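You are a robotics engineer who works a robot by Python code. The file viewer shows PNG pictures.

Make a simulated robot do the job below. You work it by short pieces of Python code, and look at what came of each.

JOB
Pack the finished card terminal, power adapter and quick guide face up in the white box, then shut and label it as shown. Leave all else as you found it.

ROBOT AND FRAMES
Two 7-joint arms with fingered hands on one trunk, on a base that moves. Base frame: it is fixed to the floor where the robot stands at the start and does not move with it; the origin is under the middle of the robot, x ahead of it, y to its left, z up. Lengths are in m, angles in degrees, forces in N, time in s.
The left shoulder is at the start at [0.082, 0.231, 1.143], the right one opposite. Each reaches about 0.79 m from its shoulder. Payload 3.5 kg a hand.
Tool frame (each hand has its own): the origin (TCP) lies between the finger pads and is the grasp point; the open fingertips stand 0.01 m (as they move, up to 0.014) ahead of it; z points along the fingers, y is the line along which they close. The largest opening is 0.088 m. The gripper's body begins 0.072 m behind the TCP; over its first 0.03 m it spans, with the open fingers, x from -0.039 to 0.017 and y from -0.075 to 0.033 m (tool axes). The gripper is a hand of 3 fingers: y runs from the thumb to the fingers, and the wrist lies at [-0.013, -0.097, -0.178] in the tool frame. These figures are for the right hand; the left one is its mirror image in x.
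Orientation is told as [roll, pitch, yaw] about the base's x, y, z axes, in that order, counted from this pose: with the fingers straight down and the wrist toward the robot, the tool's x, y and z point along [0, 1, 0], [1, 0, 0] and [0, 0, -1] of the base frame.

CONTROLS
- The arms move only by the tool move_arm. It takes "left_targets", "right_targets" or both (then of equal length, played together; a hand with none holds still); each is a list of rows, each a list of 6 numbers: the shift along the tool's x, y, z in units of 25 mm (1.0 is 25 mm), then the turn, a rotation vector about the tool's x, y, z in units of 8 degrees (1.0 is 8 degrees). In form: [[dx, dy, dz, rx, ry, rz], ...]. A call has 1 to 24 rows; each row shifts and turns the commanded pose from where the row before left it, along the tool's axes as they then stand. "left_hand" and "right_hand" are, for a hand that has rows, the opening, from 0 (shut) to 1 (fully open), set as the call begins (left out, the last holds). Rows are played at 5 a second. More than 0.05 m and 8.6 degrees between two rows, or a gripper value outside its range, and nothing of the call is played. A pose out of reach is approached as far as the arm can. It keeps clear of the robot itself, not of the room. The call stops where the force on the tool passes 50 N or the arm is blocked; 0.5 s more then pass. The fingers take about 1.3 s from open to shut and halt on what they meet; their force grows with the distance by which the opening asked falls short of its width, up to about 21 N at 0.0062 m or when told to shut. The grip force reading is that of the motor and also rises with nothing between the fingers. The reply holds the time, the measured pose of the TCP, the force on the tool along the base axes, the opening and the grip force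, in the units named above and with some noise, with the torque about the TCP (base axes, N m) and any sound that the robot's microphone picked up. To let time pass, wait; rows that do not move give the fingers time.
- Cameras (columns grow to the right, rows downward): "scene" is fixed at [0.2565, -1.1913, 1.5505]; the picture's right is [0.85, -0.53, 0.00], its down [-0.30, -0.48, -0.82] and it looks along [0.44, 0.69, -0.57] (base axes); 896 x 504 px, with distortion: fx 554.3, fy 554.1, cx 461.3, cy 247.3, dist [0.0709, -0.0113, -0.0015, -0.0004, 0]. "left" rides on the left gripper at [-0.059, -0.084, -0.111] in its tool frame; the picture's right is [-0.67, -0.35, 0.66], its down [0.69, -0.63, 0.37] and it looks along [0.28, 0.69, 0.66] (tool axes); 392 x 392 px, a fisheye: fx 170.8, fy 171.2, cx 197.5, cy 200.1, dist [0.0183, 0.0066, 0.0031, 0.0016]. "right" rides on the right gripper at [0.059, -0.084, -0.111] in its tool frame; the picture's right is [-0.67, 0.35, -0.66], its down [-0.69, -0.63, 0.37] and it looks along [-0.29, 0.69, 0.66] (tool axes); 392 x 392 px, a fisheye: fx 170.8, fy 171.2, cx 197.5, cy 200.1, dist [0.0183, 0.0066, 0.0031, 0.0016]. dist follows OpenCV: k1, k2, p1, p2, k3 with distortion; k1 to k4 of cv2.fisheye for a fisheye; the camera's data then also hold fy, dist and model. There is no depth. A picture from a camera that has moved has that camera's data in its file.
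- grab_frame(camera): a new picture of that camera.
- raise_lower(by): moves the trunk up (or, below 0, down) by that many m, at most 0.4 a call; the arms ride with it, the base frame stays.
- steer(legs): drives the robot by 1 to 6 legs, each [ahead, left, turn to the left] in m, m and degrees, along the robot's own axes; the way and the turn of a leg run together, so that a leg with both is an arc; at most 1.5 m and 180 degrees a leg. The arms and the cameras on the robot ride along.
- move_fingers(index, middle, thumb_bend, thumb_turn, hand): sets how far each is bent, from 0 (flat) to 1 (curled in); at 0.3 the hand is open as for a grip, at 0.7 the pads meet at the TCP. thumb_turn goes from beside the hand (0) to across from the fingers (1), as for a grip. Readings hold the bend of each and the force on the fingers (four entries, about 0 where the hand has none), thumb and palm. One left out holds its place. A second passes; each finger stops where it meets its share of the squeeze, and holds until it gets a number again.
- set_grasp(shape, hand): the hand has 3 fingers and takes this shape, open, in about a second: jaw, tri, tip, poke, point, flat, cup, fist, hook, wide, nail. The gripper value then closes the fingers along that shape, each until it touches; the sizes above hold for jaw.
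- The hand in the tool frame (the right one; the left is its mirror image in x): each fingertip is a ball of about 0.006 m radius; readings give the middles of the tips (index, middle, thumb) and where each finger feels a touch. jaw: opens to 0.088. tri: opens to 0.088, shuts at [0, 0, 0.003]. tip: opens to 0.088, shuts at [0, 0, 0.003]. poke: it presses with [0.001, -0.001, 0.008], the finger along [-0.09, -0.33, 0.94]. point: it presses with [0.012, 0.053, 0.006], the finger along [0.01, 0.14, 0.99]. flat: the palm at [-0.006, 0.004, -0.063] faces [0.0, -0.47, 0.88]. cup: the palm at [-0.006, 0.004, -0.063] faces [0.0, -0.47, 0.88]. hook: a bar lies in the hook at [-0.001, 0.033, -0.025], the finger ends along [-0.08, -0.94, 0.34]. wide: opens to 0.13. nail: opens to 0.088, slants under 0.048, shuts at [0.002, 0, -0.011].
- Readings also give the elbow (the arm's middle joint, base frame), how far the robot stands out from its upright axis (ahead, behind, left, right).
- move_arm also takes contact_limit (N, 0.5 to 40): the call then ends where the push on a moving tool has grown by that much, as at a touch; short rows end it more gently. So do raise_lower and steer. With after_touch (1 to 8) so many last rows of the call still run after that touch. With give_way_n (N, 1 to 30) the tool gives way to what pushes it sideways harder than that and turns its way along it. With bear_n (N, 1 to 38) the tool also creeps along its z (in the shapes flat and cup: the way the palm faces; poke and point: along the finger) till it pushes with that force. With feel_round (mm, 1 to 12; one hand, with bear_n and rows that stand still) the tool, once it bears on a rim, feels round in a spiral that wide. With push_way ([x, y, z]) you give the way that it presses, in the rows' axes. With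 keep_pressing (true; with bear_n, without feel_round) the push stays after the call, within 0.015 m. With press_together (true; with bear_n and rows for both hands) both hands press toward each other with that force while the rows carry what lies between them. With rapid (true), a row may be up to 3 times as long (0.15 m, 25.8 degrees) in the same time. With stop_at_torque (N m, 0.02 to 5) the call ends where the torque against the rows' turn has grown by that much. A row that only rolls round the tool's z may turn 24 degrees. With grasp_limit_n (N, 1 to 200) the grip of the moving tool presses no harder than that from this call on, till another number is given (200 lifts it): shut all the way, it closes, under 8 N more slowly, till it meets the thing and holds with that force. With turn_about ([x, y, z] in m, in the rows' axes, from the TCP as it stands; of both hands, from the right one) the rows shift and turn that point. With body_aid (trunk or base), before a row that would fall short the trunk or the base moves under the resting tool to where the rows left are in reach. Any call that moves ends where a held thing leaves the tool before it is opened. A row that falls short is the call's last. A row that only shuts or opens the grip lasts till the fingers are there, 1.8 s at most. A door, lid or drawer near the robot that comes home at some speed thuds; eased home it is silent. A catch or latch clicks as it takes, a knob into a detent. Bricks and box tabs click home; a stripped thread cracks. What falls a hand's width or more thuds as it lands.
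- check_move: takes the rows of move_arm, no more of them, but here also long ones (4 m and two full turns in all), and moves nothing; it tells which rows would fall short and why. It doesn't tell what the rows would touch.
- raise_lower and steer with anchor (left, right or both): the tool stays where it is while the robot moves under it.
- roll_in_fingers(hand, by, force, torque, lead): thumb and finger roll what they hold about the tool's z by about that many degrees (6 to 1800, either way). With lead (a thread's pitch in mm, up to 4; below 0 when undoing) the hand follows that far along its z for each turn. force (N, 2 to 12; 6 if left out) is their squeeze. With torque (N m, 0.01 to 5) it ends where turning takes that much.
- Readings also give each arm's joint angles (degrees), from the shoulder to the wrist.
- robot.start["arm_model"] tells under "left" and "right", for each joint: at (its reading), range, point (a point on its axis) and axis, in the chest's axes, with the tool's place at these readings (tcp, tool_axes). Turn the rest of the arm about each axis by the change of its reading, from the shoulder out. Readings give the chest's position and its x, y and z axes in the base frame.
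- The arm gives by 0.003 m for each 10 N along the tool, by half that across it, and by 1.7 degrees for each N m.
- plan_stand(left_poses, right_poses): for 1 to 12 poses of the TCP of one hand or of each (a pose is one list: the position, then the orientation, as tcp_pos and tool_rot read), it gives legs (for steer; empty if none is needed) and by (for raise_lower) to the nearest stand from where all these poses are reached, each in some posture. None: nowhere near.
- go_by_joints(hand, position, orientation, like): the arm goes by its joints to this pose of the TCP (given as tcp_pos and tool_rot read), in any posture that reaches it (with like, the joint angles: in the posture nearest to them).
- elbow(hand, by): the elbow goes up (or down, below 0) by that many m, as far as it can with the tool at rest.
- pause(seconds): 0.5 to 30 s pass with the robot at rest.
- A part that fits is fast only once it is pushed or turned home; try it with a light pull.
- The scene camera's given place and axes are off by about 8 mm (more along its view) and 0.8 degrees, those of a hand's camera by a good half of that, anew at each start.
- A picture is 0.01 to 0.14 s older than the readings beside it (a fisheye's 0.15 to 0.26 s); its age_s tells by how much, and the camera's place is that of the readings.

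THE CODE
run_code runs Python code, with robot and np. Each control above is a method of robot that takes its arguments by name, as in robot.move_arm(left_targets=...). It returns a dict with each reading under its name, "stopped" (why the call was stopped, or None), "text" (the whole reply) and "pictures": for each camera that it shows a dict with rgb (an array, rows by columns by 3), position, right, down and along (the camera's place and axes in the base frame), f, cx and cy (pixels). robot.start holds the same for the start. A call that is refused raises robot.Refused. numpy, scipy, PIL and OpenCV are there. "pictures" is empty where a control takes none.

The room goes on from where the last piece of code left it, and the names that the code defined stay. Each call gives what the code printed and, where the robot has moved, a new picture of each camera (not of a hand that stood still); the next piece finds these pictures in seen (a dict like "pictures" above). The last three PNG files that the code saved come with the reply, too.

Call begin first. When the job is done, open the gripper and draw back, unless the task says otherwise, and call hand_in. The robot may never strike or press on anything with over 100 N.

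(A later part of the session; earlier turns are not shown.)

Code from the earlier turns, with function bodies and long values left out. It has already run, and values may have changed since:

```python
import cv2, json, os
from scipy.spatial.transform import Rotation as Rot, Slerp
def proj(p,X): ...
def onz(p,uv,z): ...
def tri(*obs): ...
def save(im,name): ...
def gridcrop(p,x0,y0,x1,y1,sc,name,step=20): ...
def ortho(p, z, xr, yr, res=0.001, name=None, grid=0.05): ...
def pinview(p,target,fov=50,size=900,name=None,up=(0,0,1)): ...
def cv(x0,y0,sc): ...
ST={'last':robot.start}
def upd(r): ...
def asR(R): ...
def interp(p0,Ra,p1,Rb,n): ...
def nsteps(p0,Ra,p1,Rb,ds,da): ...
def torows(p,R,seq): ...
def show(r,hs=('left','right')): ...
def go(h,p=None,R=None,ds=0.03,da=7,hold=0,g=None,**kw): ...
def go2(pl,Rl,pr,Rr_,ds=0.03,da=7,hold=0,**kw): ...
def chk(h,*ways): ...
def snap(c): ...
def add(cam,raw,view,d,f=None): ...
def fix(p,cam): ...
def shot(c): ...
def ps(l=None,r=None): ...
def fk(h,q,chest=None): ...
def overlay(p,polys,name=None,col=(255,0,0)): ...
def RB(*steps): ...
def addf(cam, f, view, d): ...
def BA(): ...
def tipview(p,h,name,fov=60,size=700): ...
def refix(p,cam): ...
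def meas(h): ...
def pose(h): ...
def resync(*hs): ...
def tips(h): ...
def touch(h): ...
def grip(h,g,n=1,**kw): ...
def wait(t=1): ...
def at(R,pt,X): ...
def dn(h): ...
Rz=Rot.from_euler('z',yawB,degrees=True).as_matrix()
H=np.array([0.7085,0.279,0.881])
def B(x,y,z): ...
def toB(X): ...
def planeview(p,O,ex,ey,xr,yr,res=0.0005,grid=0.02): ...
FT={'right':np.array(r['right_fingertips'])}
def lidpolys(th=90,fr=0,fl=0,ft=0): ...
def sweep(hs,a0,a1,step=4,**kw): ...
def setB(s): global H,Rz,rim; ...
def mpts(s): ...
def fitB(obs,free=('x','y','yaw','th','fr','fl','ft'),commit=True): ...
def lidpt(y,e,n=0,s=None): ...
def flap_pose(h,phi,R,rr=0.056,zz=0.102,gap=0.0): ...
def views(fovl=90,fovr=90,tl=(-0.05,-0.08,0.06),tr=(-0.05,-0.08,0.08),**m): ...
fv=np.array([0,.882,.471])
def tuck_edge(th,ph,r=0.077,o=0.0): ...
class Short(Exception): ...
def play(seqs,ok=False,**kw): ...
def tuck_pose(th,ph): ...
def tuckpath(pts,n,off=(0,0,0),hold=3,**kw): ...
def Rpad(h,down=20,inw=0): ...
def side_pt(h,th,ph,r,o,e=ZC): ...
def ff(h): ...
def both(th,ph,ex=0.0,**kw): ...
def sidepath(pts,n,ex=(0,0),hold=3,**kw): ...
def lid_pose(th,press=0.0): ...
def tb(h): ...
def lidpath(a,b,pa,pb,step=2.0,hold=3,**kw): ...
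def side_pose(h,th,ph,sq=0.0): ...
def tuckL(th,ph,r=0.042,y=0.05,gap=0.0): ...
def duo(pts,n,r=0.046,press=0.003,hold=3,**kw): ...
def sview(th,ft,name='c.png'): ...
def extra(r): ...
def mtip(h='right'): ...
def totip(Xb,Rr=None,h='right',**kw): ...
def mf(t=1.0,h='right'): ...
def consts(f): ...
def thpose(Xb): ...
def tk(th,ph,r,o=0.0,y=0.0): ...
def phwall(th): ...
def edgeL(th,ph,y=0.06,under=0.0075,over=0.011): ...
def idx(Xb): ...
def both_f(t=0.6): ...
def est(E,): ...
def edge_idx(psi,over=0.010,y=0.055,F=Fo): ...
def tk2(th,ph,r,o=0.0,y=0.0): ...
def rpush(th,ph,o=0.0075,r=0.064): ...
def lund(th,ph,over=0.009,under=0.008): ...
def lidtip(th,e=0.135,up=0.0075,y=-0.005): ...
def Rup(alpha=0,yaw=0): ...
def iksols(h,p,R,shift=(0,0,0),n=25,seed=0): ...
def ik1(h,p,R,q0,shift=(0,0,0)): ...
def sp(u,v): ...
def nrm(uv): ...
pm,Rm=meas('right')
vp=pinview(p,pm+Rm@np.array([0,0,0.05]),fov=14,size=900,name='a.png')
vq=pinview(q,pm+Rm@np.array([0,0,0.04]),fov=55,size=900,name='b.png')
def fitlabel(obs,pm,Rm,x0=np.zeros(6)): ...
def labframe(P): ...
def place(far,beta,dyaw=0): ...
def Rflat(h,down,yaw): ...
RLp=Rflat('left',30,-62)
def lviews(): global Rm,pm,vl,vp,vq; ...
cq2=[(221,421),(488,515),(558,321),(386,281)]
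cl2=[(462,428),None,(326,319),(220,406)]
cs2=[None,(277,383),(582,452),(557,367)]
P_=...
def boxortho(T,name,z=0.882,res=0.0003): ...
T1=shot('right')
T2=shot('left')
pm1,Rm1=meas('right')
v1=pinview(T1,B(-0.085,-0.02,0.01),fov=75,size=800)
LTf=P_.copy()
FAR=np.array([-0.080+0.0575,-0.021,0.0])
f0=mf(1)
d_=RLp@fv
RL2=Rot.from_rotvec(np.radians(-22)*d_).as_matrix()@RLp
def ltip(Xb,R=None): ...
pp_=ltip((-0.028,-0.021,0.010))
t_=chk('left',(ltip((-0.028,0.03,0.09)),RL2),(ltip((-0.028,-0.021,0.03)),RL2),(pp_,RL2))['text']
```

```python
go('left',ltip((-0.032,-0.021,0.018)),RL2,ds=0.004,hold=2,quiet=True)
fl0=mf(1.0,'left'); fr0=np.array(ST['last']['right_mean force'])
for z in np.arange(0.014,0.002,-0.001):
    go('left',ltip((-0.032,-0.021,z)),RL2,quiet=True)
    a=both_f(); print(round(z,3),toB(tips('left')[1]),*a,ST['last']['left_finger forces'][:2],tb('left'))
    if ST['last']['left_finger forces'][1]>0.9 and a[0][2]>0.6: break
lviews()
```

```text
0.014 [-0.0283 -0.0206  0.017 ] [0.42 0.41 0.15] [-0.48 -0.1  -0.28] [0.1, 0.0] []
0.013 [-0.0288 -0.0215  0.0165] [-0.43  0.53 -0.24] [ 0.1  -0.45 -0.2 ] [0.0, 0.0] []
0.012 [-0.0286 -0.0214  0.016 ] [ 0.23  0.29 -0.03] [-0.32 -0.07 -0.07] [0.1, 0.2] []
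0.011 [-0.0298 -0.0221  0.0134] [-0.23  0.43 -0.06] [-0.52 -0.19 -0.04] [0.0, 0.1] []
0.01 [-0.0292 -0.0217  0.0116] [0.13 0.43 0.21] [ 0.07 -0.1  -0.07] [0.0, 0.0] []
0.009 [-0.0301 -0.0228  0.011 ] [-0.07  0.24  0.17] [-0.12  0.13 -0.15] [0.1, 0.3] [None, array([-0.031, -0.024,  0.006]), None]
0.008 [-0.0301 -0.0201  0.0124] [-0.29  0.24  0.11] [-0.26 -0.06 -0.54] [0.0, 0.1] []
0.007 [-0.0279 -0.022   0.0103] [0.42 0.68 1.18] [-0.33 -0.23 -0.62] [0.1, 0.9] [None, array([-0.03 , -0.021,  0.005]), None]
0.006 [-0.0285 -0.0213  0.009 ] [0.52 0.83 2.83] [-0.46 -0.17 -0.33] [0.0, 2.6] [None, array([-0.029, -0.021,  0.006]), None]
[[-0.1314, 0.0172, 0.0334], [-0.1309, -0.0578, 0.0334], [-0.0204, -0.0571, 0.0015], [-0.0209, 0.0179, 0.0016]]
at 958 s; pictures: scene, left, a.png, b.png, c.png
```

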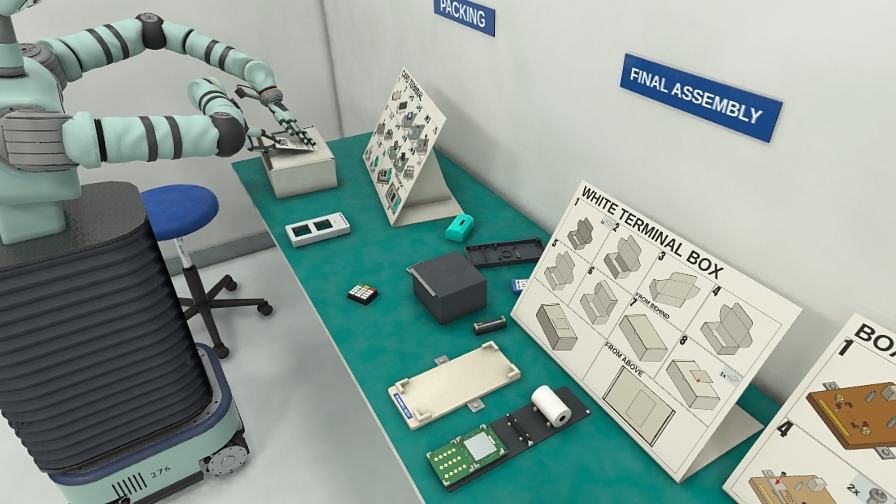

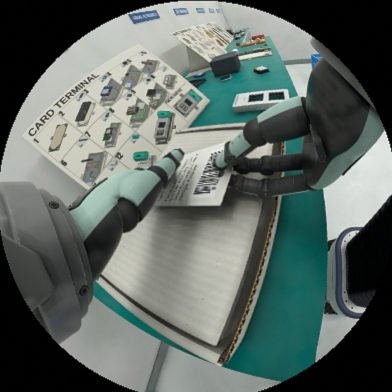

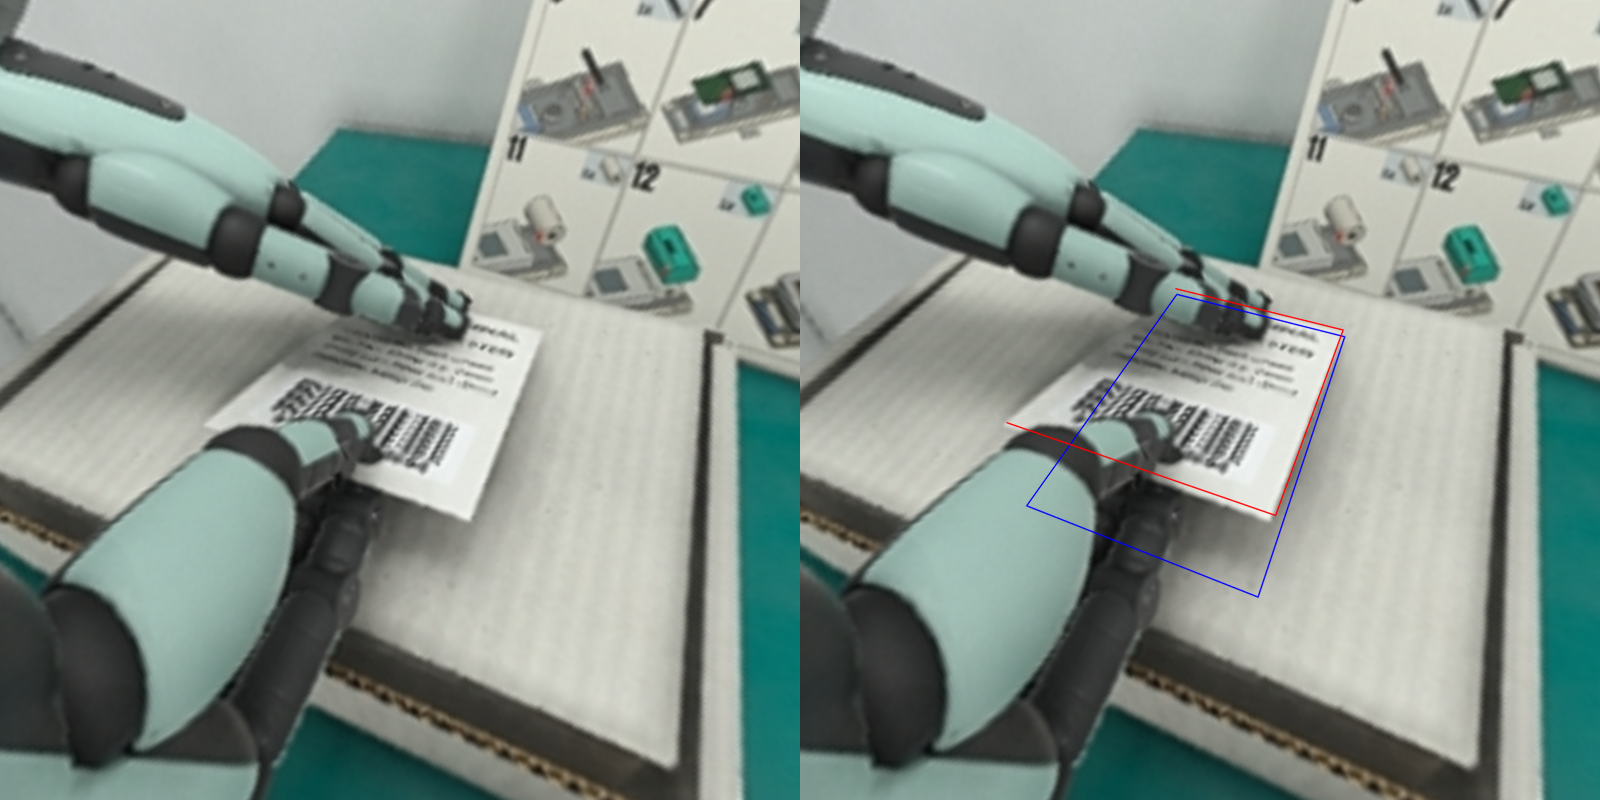

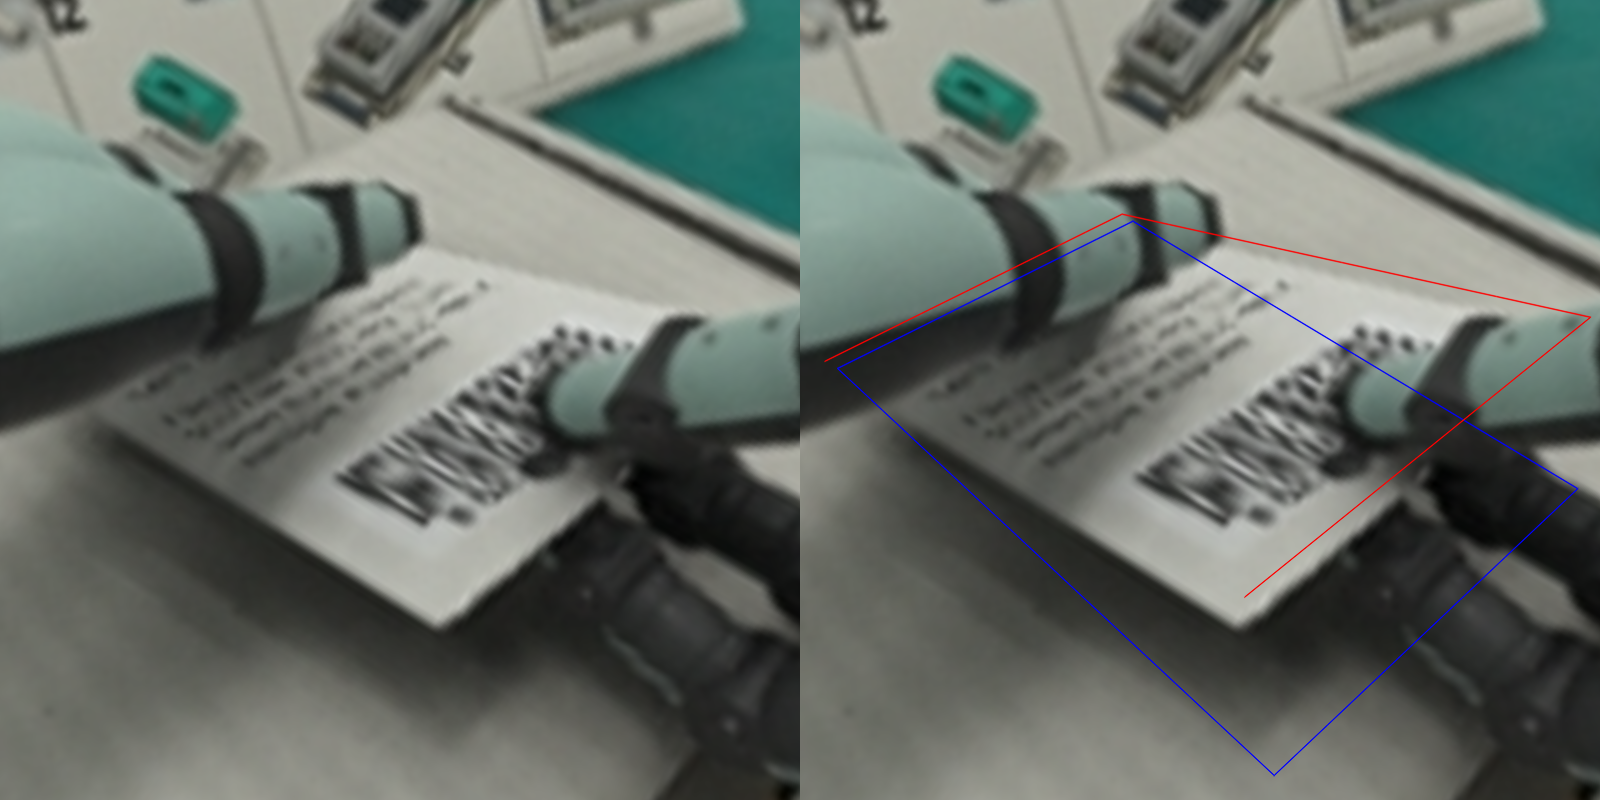

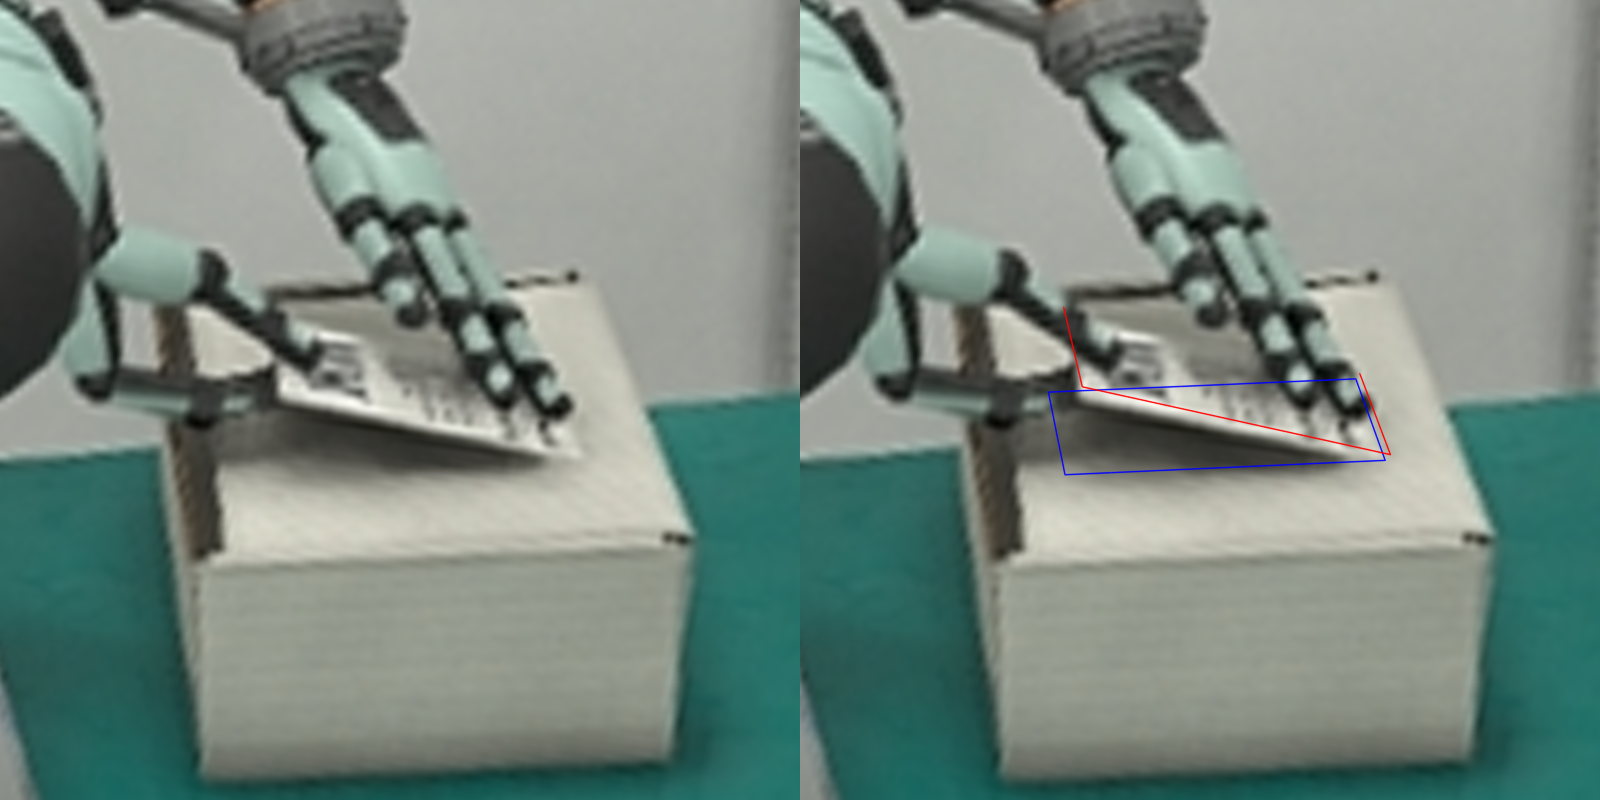

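```python
grip('right',0.12,2); wait(0.5)
a=both_f(); print(*a,ST['last']['right_finger forces'],ST['last']['left_finger forces'][:2],tb('right'),[toB(t).round(4) for t in tips('right')])
go('left',ltip((-0.032,-0.021,0.0052)),RL2,quiet=True)
pr_=pose('right')[0].copy()
for dx in [-0.005,-0.010,-0.015,-0.020,-0.028]:
    r_=go('right',pr_+Rz@np.array([dx,0,0.0]),None,ds=0.0025,quiet=True); extra(r_)
    a=both_f(0.5); print(dx,*a,ST['last']['left_finger forces'][:2],tb('right'))
    if np.linalg.norm(a[1])>3: break
lviews()
```

```text
[0.1  0.46 1.72] [0.82 0.47 3.81] [0.2, 4.5, 0.0, 0.0, 0.1, 0.1] [0.1, 1.7] [None, array([-0.167, -0.018,  0.002]), None] [array([-0.1252, -0.0291,  0.0212]), array([-0.1255, -0.0152,  0.0188]), array([-0.1174, -0.0216,  0.042 ])]
-0.005 [1.46 0.37 3.4 ] [ 3.8  -0.47  2.35] [0.0, 3.4] [None, array([-0.169, -0.015,  0.001]), None]
[[-0.1359, 0.0163, 0.0327], [-0.1356, -0.0587, 0.0325], [-0.0251, -0.0582, 0.0008], [-0.0254, 0.0168, 0.001]]
at 963 s; pictures: scene, right, a.png, b.png, c.png
```

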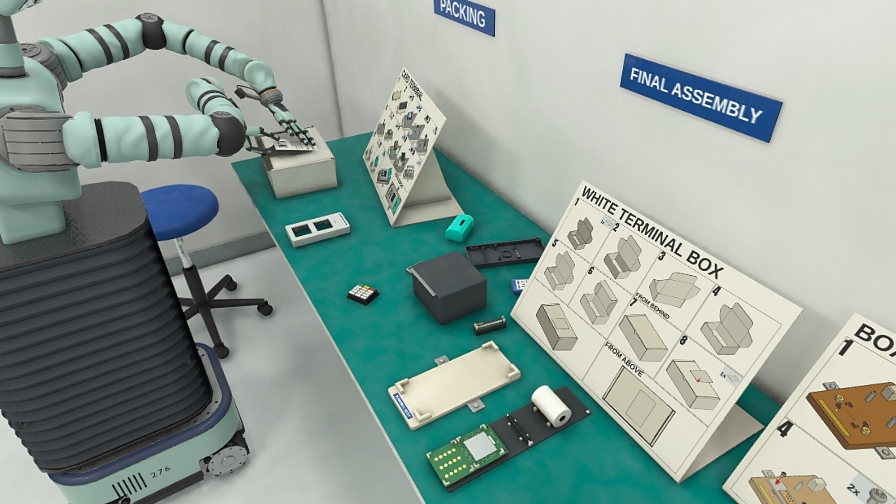

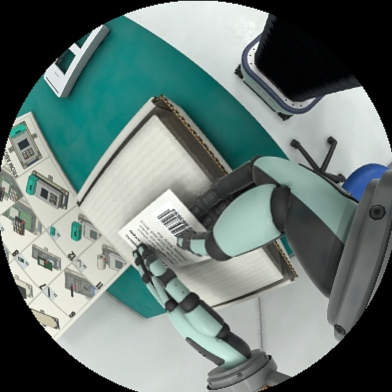

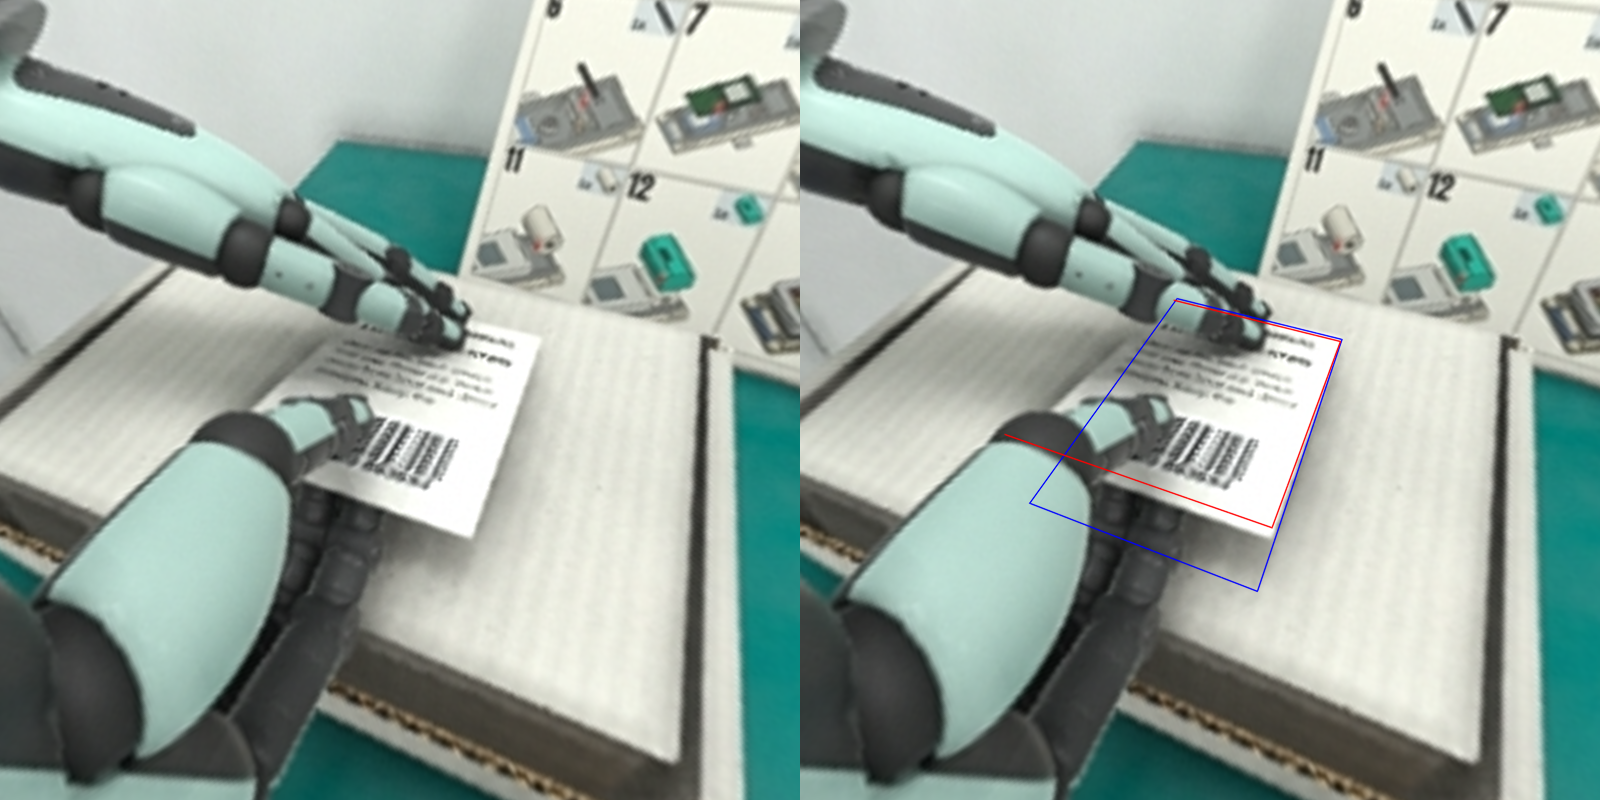

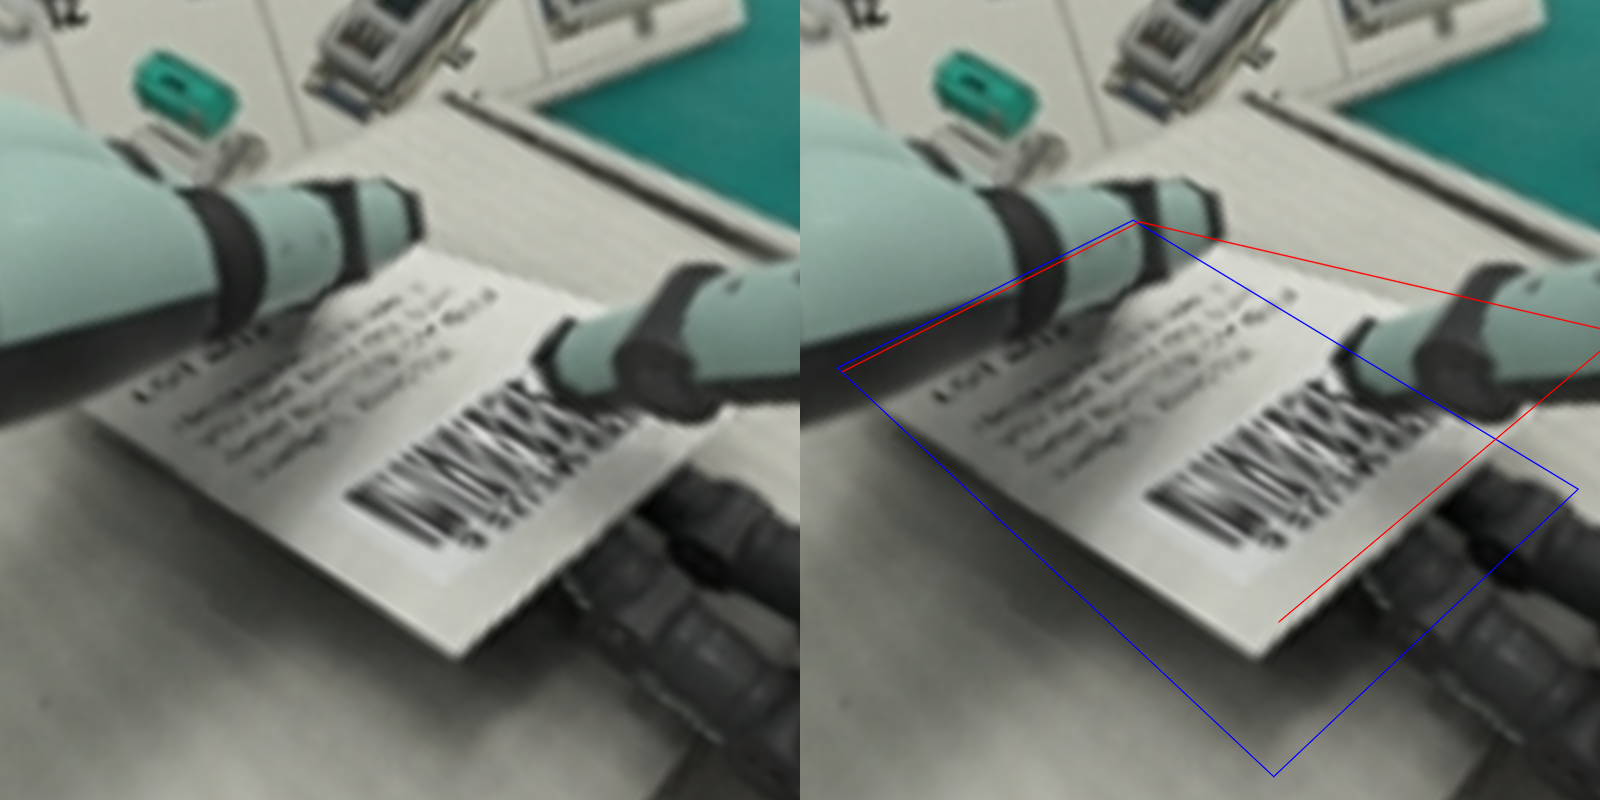

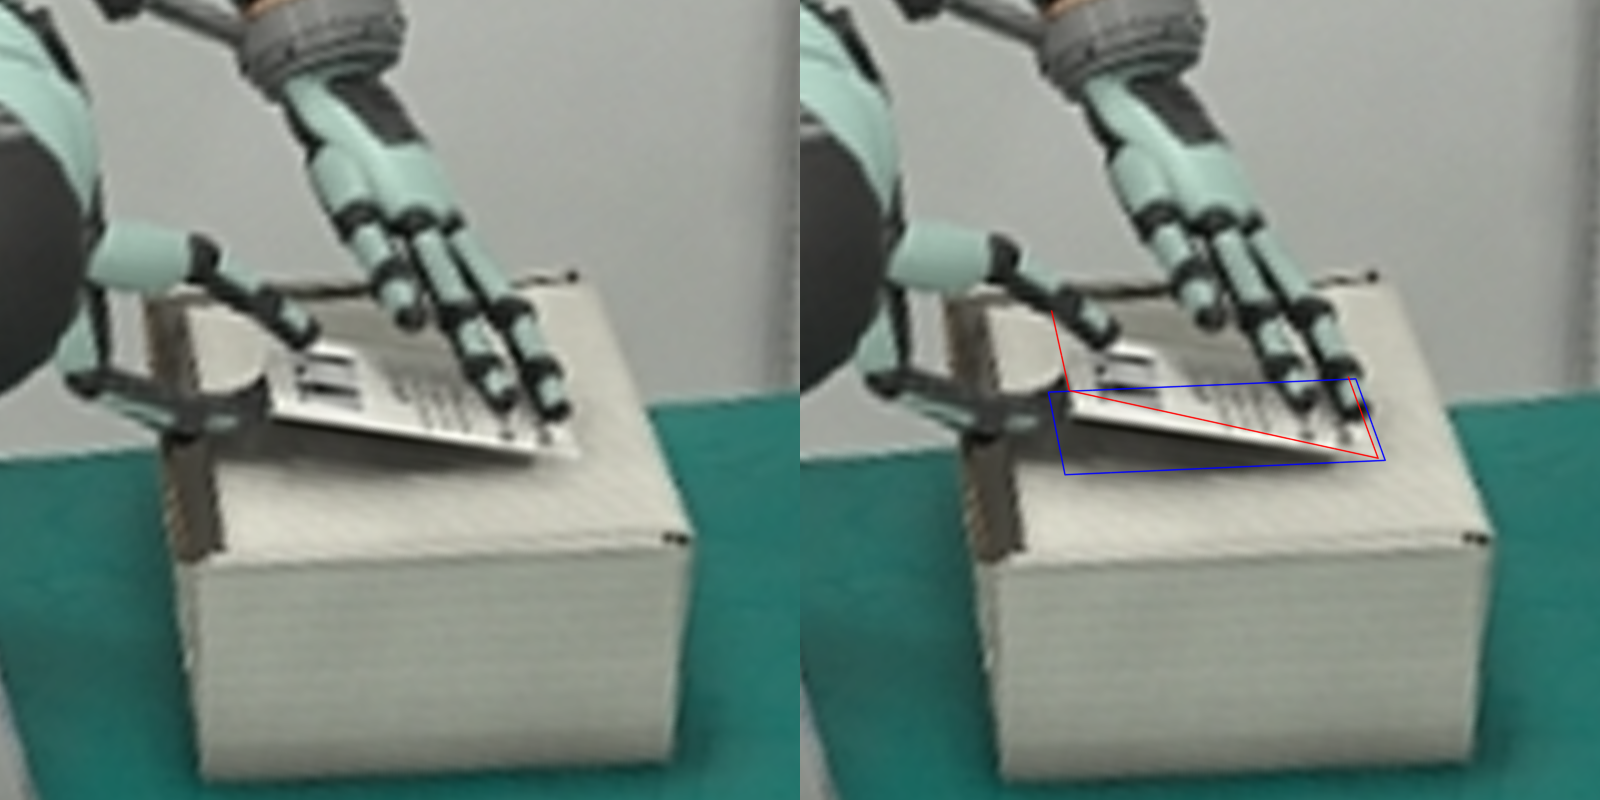

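```python
go('right',pr_+Rz@np.array([-0.002,0,0.003]),None,ds=0.002,quiet=True)
go('right',pr_+Rz@np.array([-0.002,0,0.007]),None,ds=0.002,quiet=True)
a=both_f(0.5); print(*a,ST['last']['left_finger forces'][:2],tb('right'))
for dx in [-0.008,-0.014,-0.020,-0.028]:
    r_=go('right',pr_+Rz@np.array([dx,0,0.007]),None,ds=0.0025,quiet=True); extra(r_)
    a=both_f(0.5); print(dx,*a,ST['last']['left_finger forces'][:2],tb('right'))
    if np.linalg.norm(a[1])>2: break
lviews()
```

```text
[ 0.89 -0.51  2.79] [-0.   -0.39 -0.69] [1.0, 2.5] []
-0.008 [0.12 0.63 3.72] [-0.36  0.08 -0.48] [0.5, 3.2] []
-0.014 [0.53 0.24 3.89] [-0.64  0.2  -0.27] [0.2, 1.5] []
-0.02 [-0.37  0.45  1.21] [-0.16 -0.04 -0.43] [0.1, 1.3] []
-0.028 [0.41 0.09 0.4 ] [-0.47 -0.16  0.11] [0.0, 0.7] []
[[-0.1609, 0.0168, 0.0408], [-0.1605, -0.0582, 0.0407], [-0.0499, -0.0575, 0.009], [-0.0504, 0.0175, 0.0091]]
at 972 s; pictures: scene, right, a.png, b.png, c.png
```

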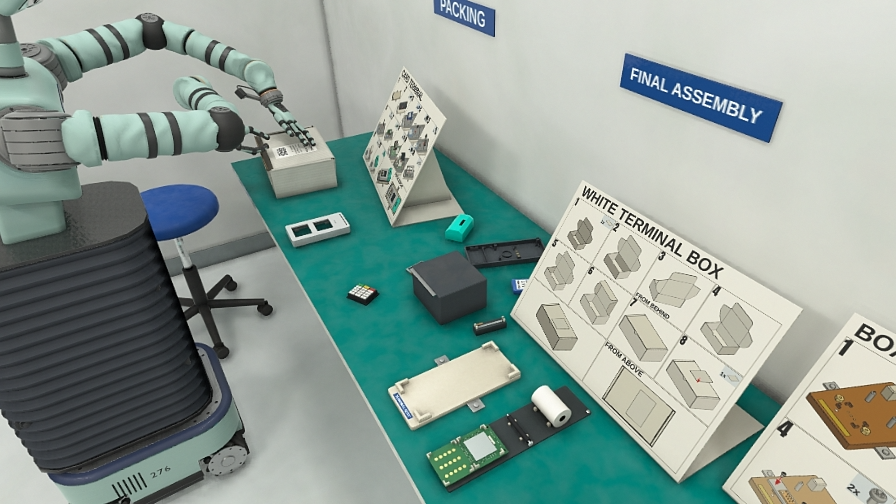

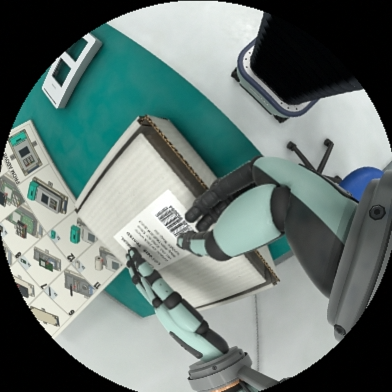

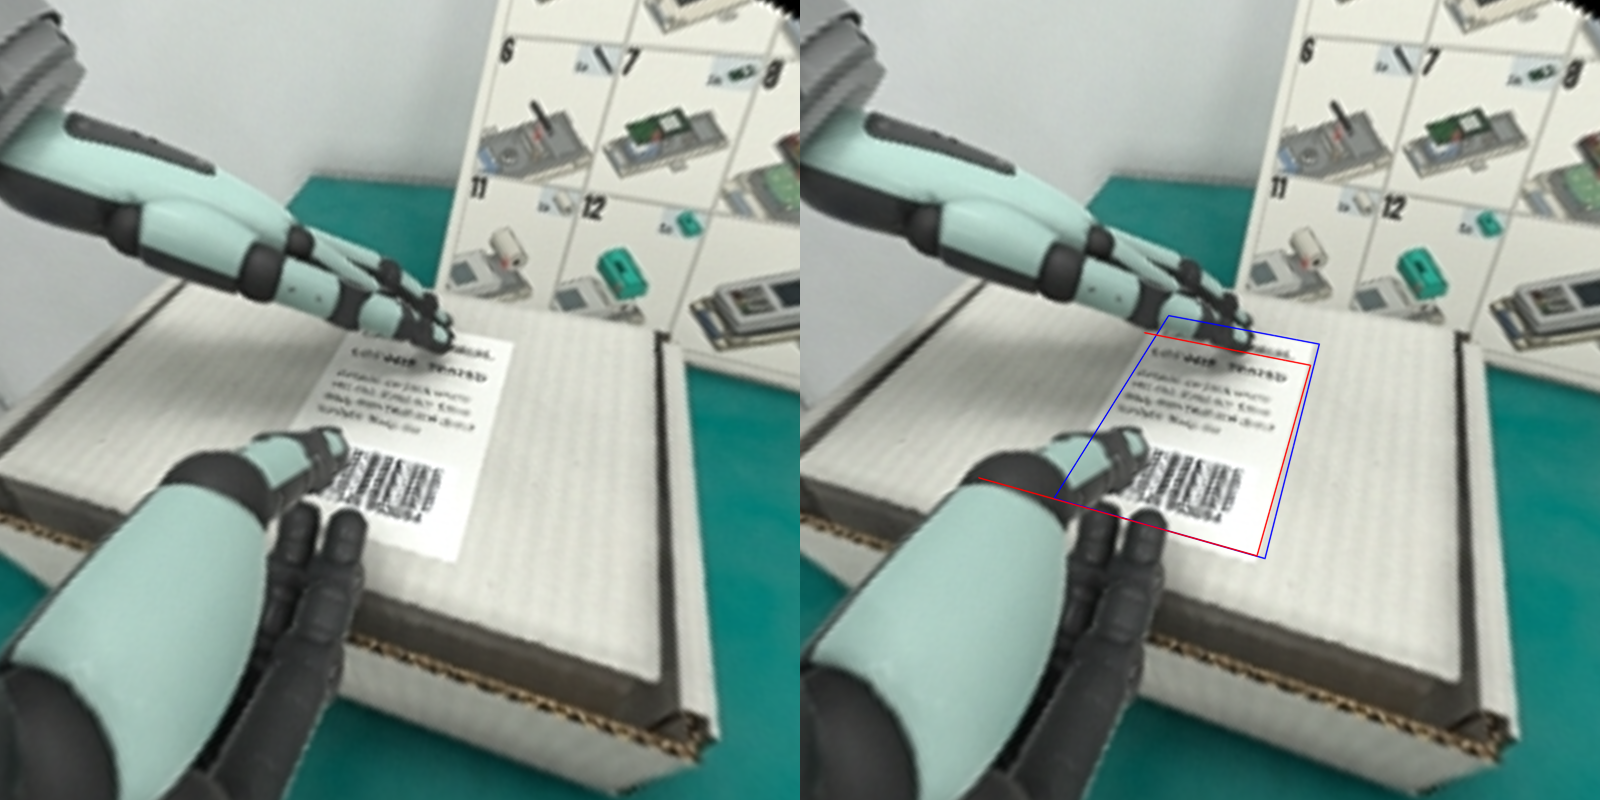

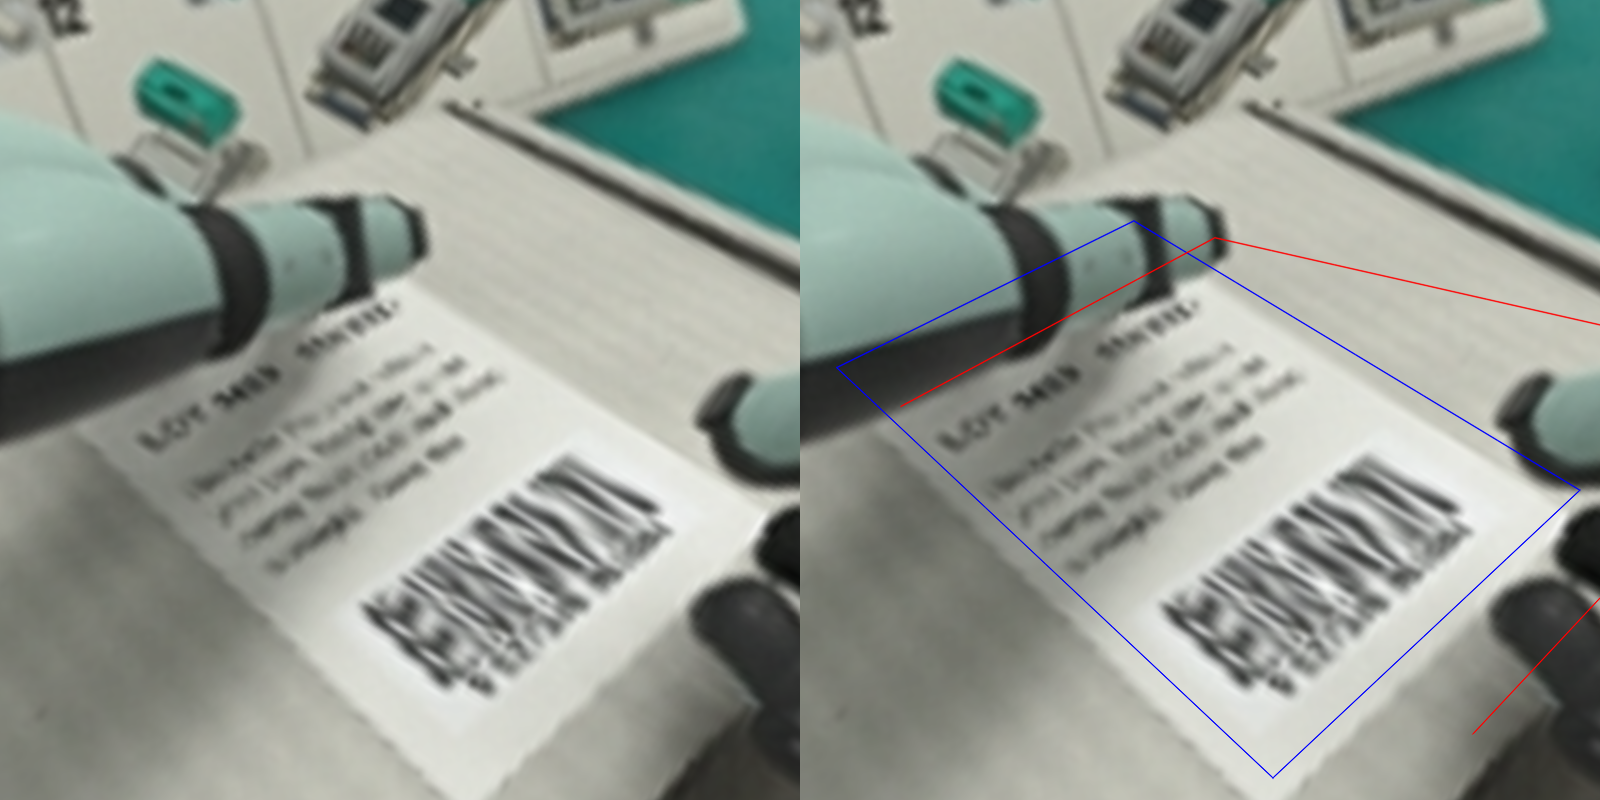

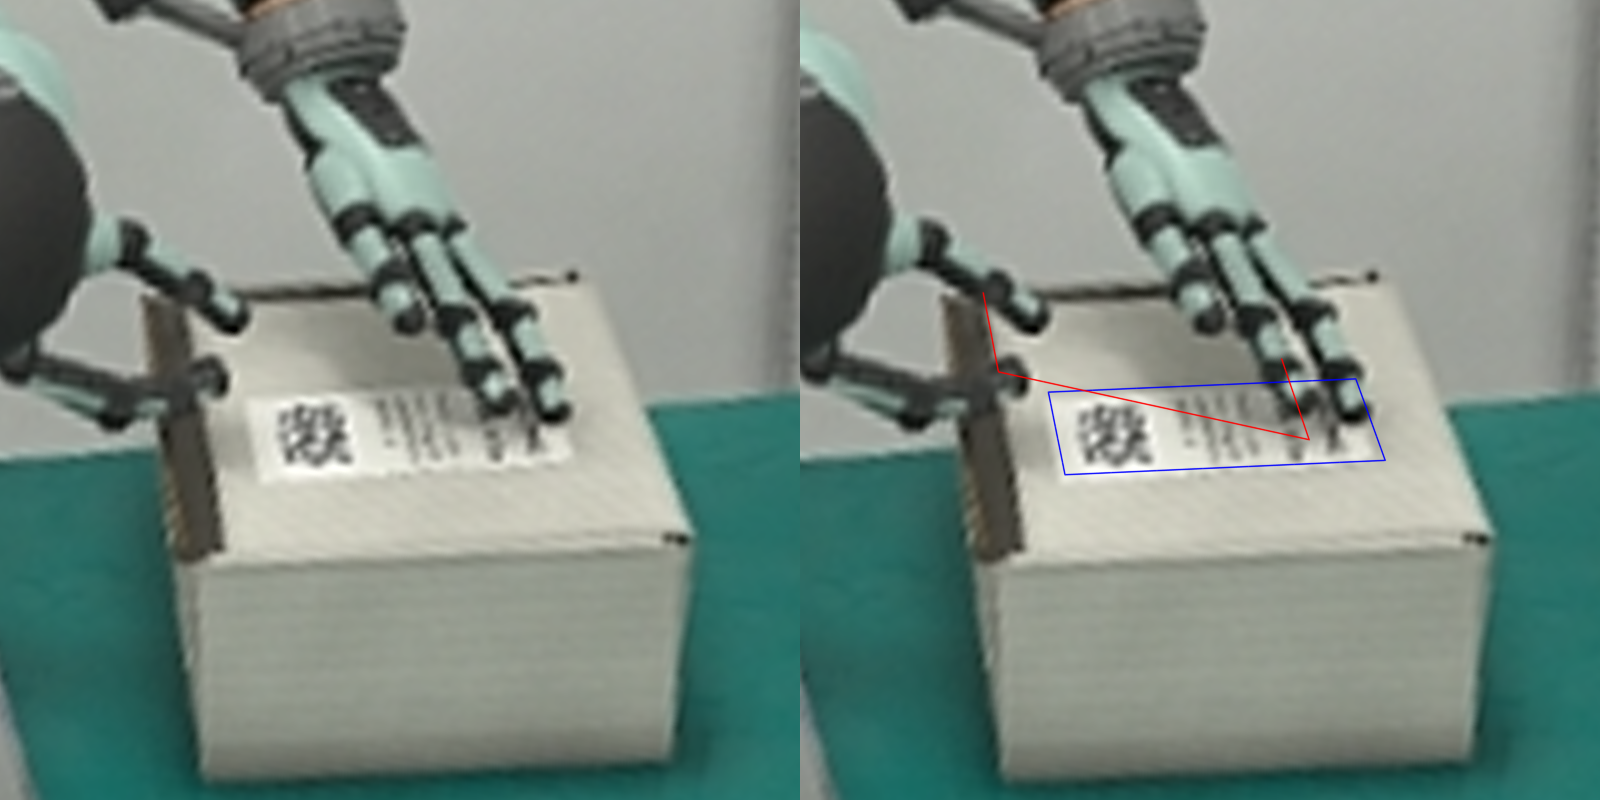

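```python
go('right',pr_+Rz@np.array([-0.04,0,0.02]),None,ds=0.006,quiet=True)
go('right',pr_+Rz@np.array([-0.06,-0.03,0.06]),None,ds=0.015,hold=3,quiet=True)
wait(0.6)
T1=shot('right'); boxortho(T1,'a.png',z=0.883); T2=shot('left'); boxortho(T2,'b.png',z=0.883)
fs=[shot('scene') for i in range(4)]
Sv=dict(fs[0]); Sv['rgb']=np.mean([f_['rgb'].astype(float) for f_ in fs],0).round().astype(np.uint8)
pinview(Sv,B(-0.12,-0.05,-0.03),fov=8,size=900,name='c.png')
```

```text
at 975 s; pictures: scene, right, a.png, b.png, c.png
```

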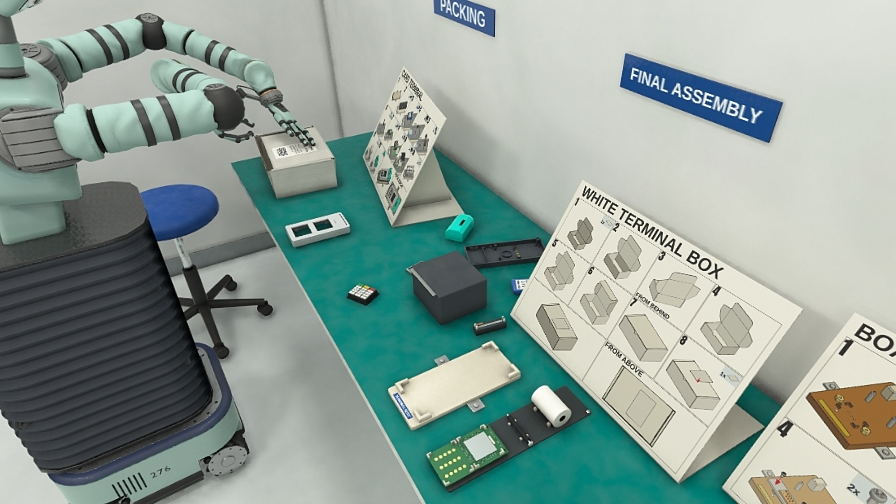

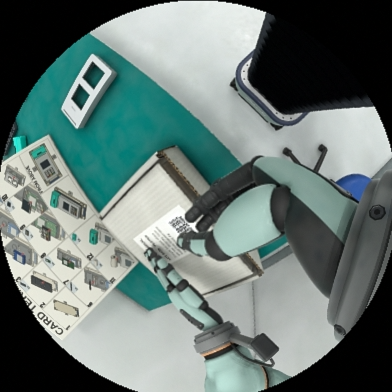

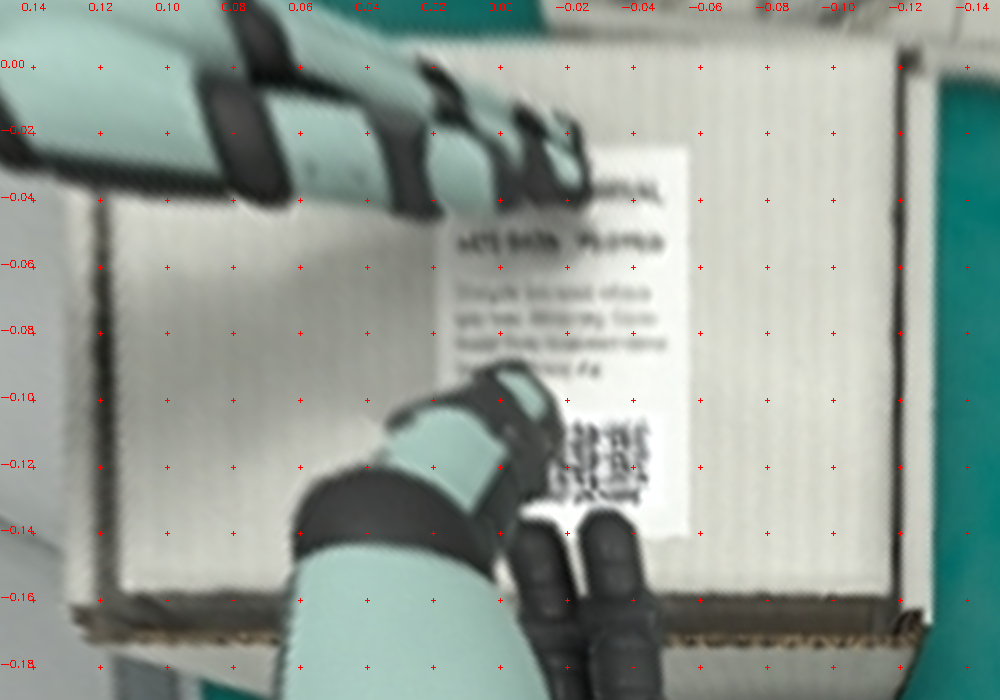

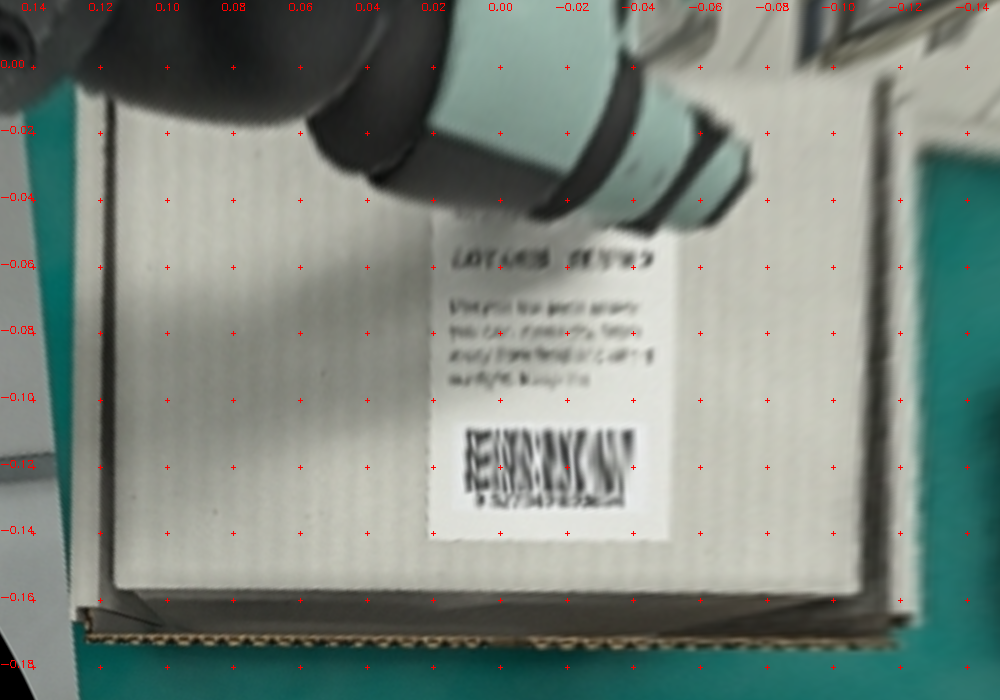

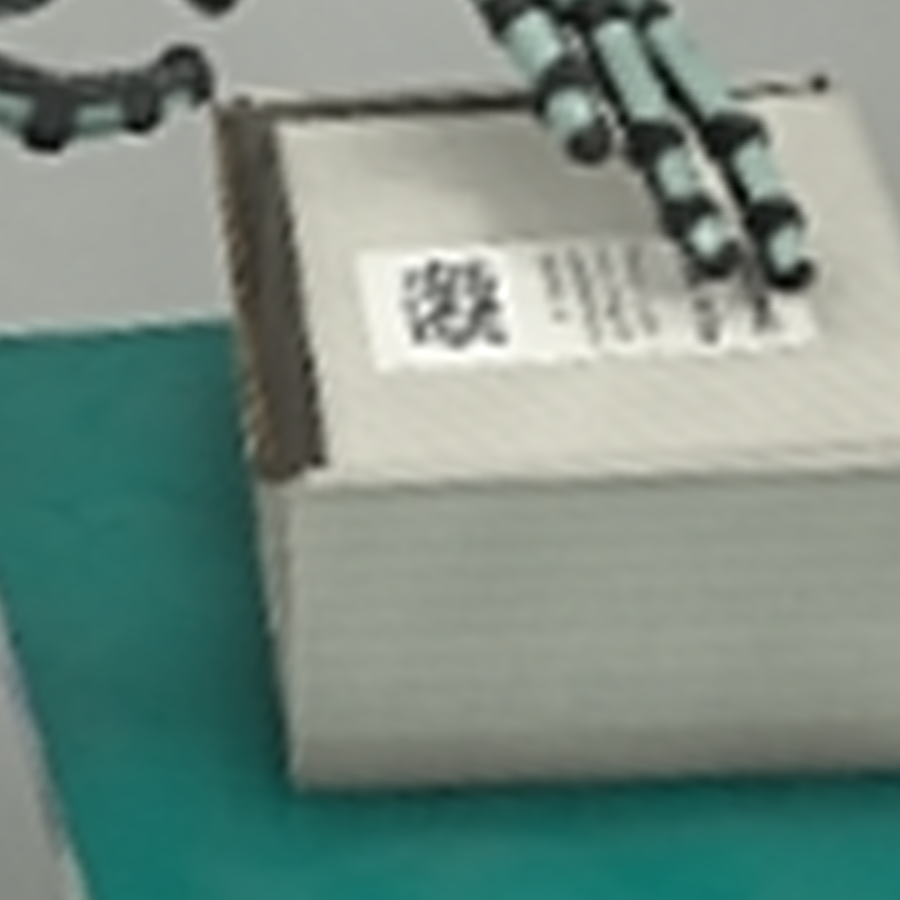

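```python
go('right',pr_+Rz@np.array([-0.09,-0.16,0.07]),None,ds=0.025,quiet=True)
fl0=None
go('left',ltip((-0.032,-0.021,0.001)),RL2,ds=0.002,hold=3,quiet=True); print(ST['last']['left_finger forces'][:2],tb('left'))
cur=(-0.032,-0.021)
pts_=[(-0.066,-0.019),(-0.099,-0.019),(-0.133,-0.019),(-0.133,0.008),(-0.099,0.008),(-0.066,0.008),(-0.035,0.008),(-0.035,-0.046),(-0.066,-0.046),(-0.099,-0.046),(-0.133,-0.046),(-0.084,-0.019)]
print(chk('left',*[(ltip((a,b,0.01)),RL2) for a,b in pts_[2:4]+pts_[7:11]])['text'])
for a,b in pts_:
    go('left',ltip((*cur,0.014)),RL2,ds=0.007,quiet=True)
    go('left',ltip((a,b,0.014)),RL2,ds=0.02,quiet=True)
    r_=go('left',ltip((a,b,0.001+0.02*(a+0.032))),RL2,ds=0.004,hold=3,quiet=True); extra(r_)
    print(a,b,ST['last']['left_finger forces'][:2],tb('left')); cur=(a,b)
go('left',ltip((*cur,0.03)),RL2,ds=0.007,hold=2,quiet=True)
T2=shot('left'); boxortho(T2,'b.png',z=0.882)
```

```text
[0.0, 3.9] [None, array([-0.029, -0.024,  0.004]), None]
every row is in reach
left fingertips at the last pose, as now bent (base frame): [[0.568, 0.256, 0.9], [0.588, 0.257, 0.895], [0.538, 0.267, 0.932]]
every row is in reach
left fingertips at the last pose, as now bent (base frame): [[0.568, 0.256, 0.9], [0.588, 0.257, 0.895], [0.538, 0.267, 0.932]]
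-0.066 -0.019 [0.0, 4.6] [None, array([-0.062, -0.021,  0.003]), None]
-0.099 -0.019 [0.0, 2.4] [None, array([-0.095, -0.021,  0.   ]), None]
-0.133 -0.019 [0.1, 3.2] [None, array([-0.131, -0.022, -0.   ]), None]
-0.133 0.008 [0.0, 3.4] [None, array([-0.129,  0.006,  0.001]), None]
-0.099 0.008 [0.1, 2.8] [None, array([-0.094,  0.005,  0.001]), None]
-0.066 0.008 [0.0, 2.5] [None, array([-0.064,  0.006,  0.003]), None]
-0.035 0.008 [0.0, 1.3] [None, array([-0.031,  0.007,  0.003]), None]
-0.035 -0.046 [0.0, 1.1] [None, array([-0.031, -0.046,  0.003]), None]
-0.066 -0.046 [0.0, 2.6] [None, array([-0.061, -0.048,  0.003]), None]
-0.099 -0.046 [0.0, 3.2] [None, array([-0.094, -0.046,  0.002]), None]
-0.133 -0.046 [0.1, 3.2] [None, array([-0.13 , -0.048, -0.001]), None]
-0.084 -0.019 [0.0, 2.4] [None, array([-0.082, -0.022,  0.   ]), None]
at 1026 s; pictures: scene, right, left, b.png
```

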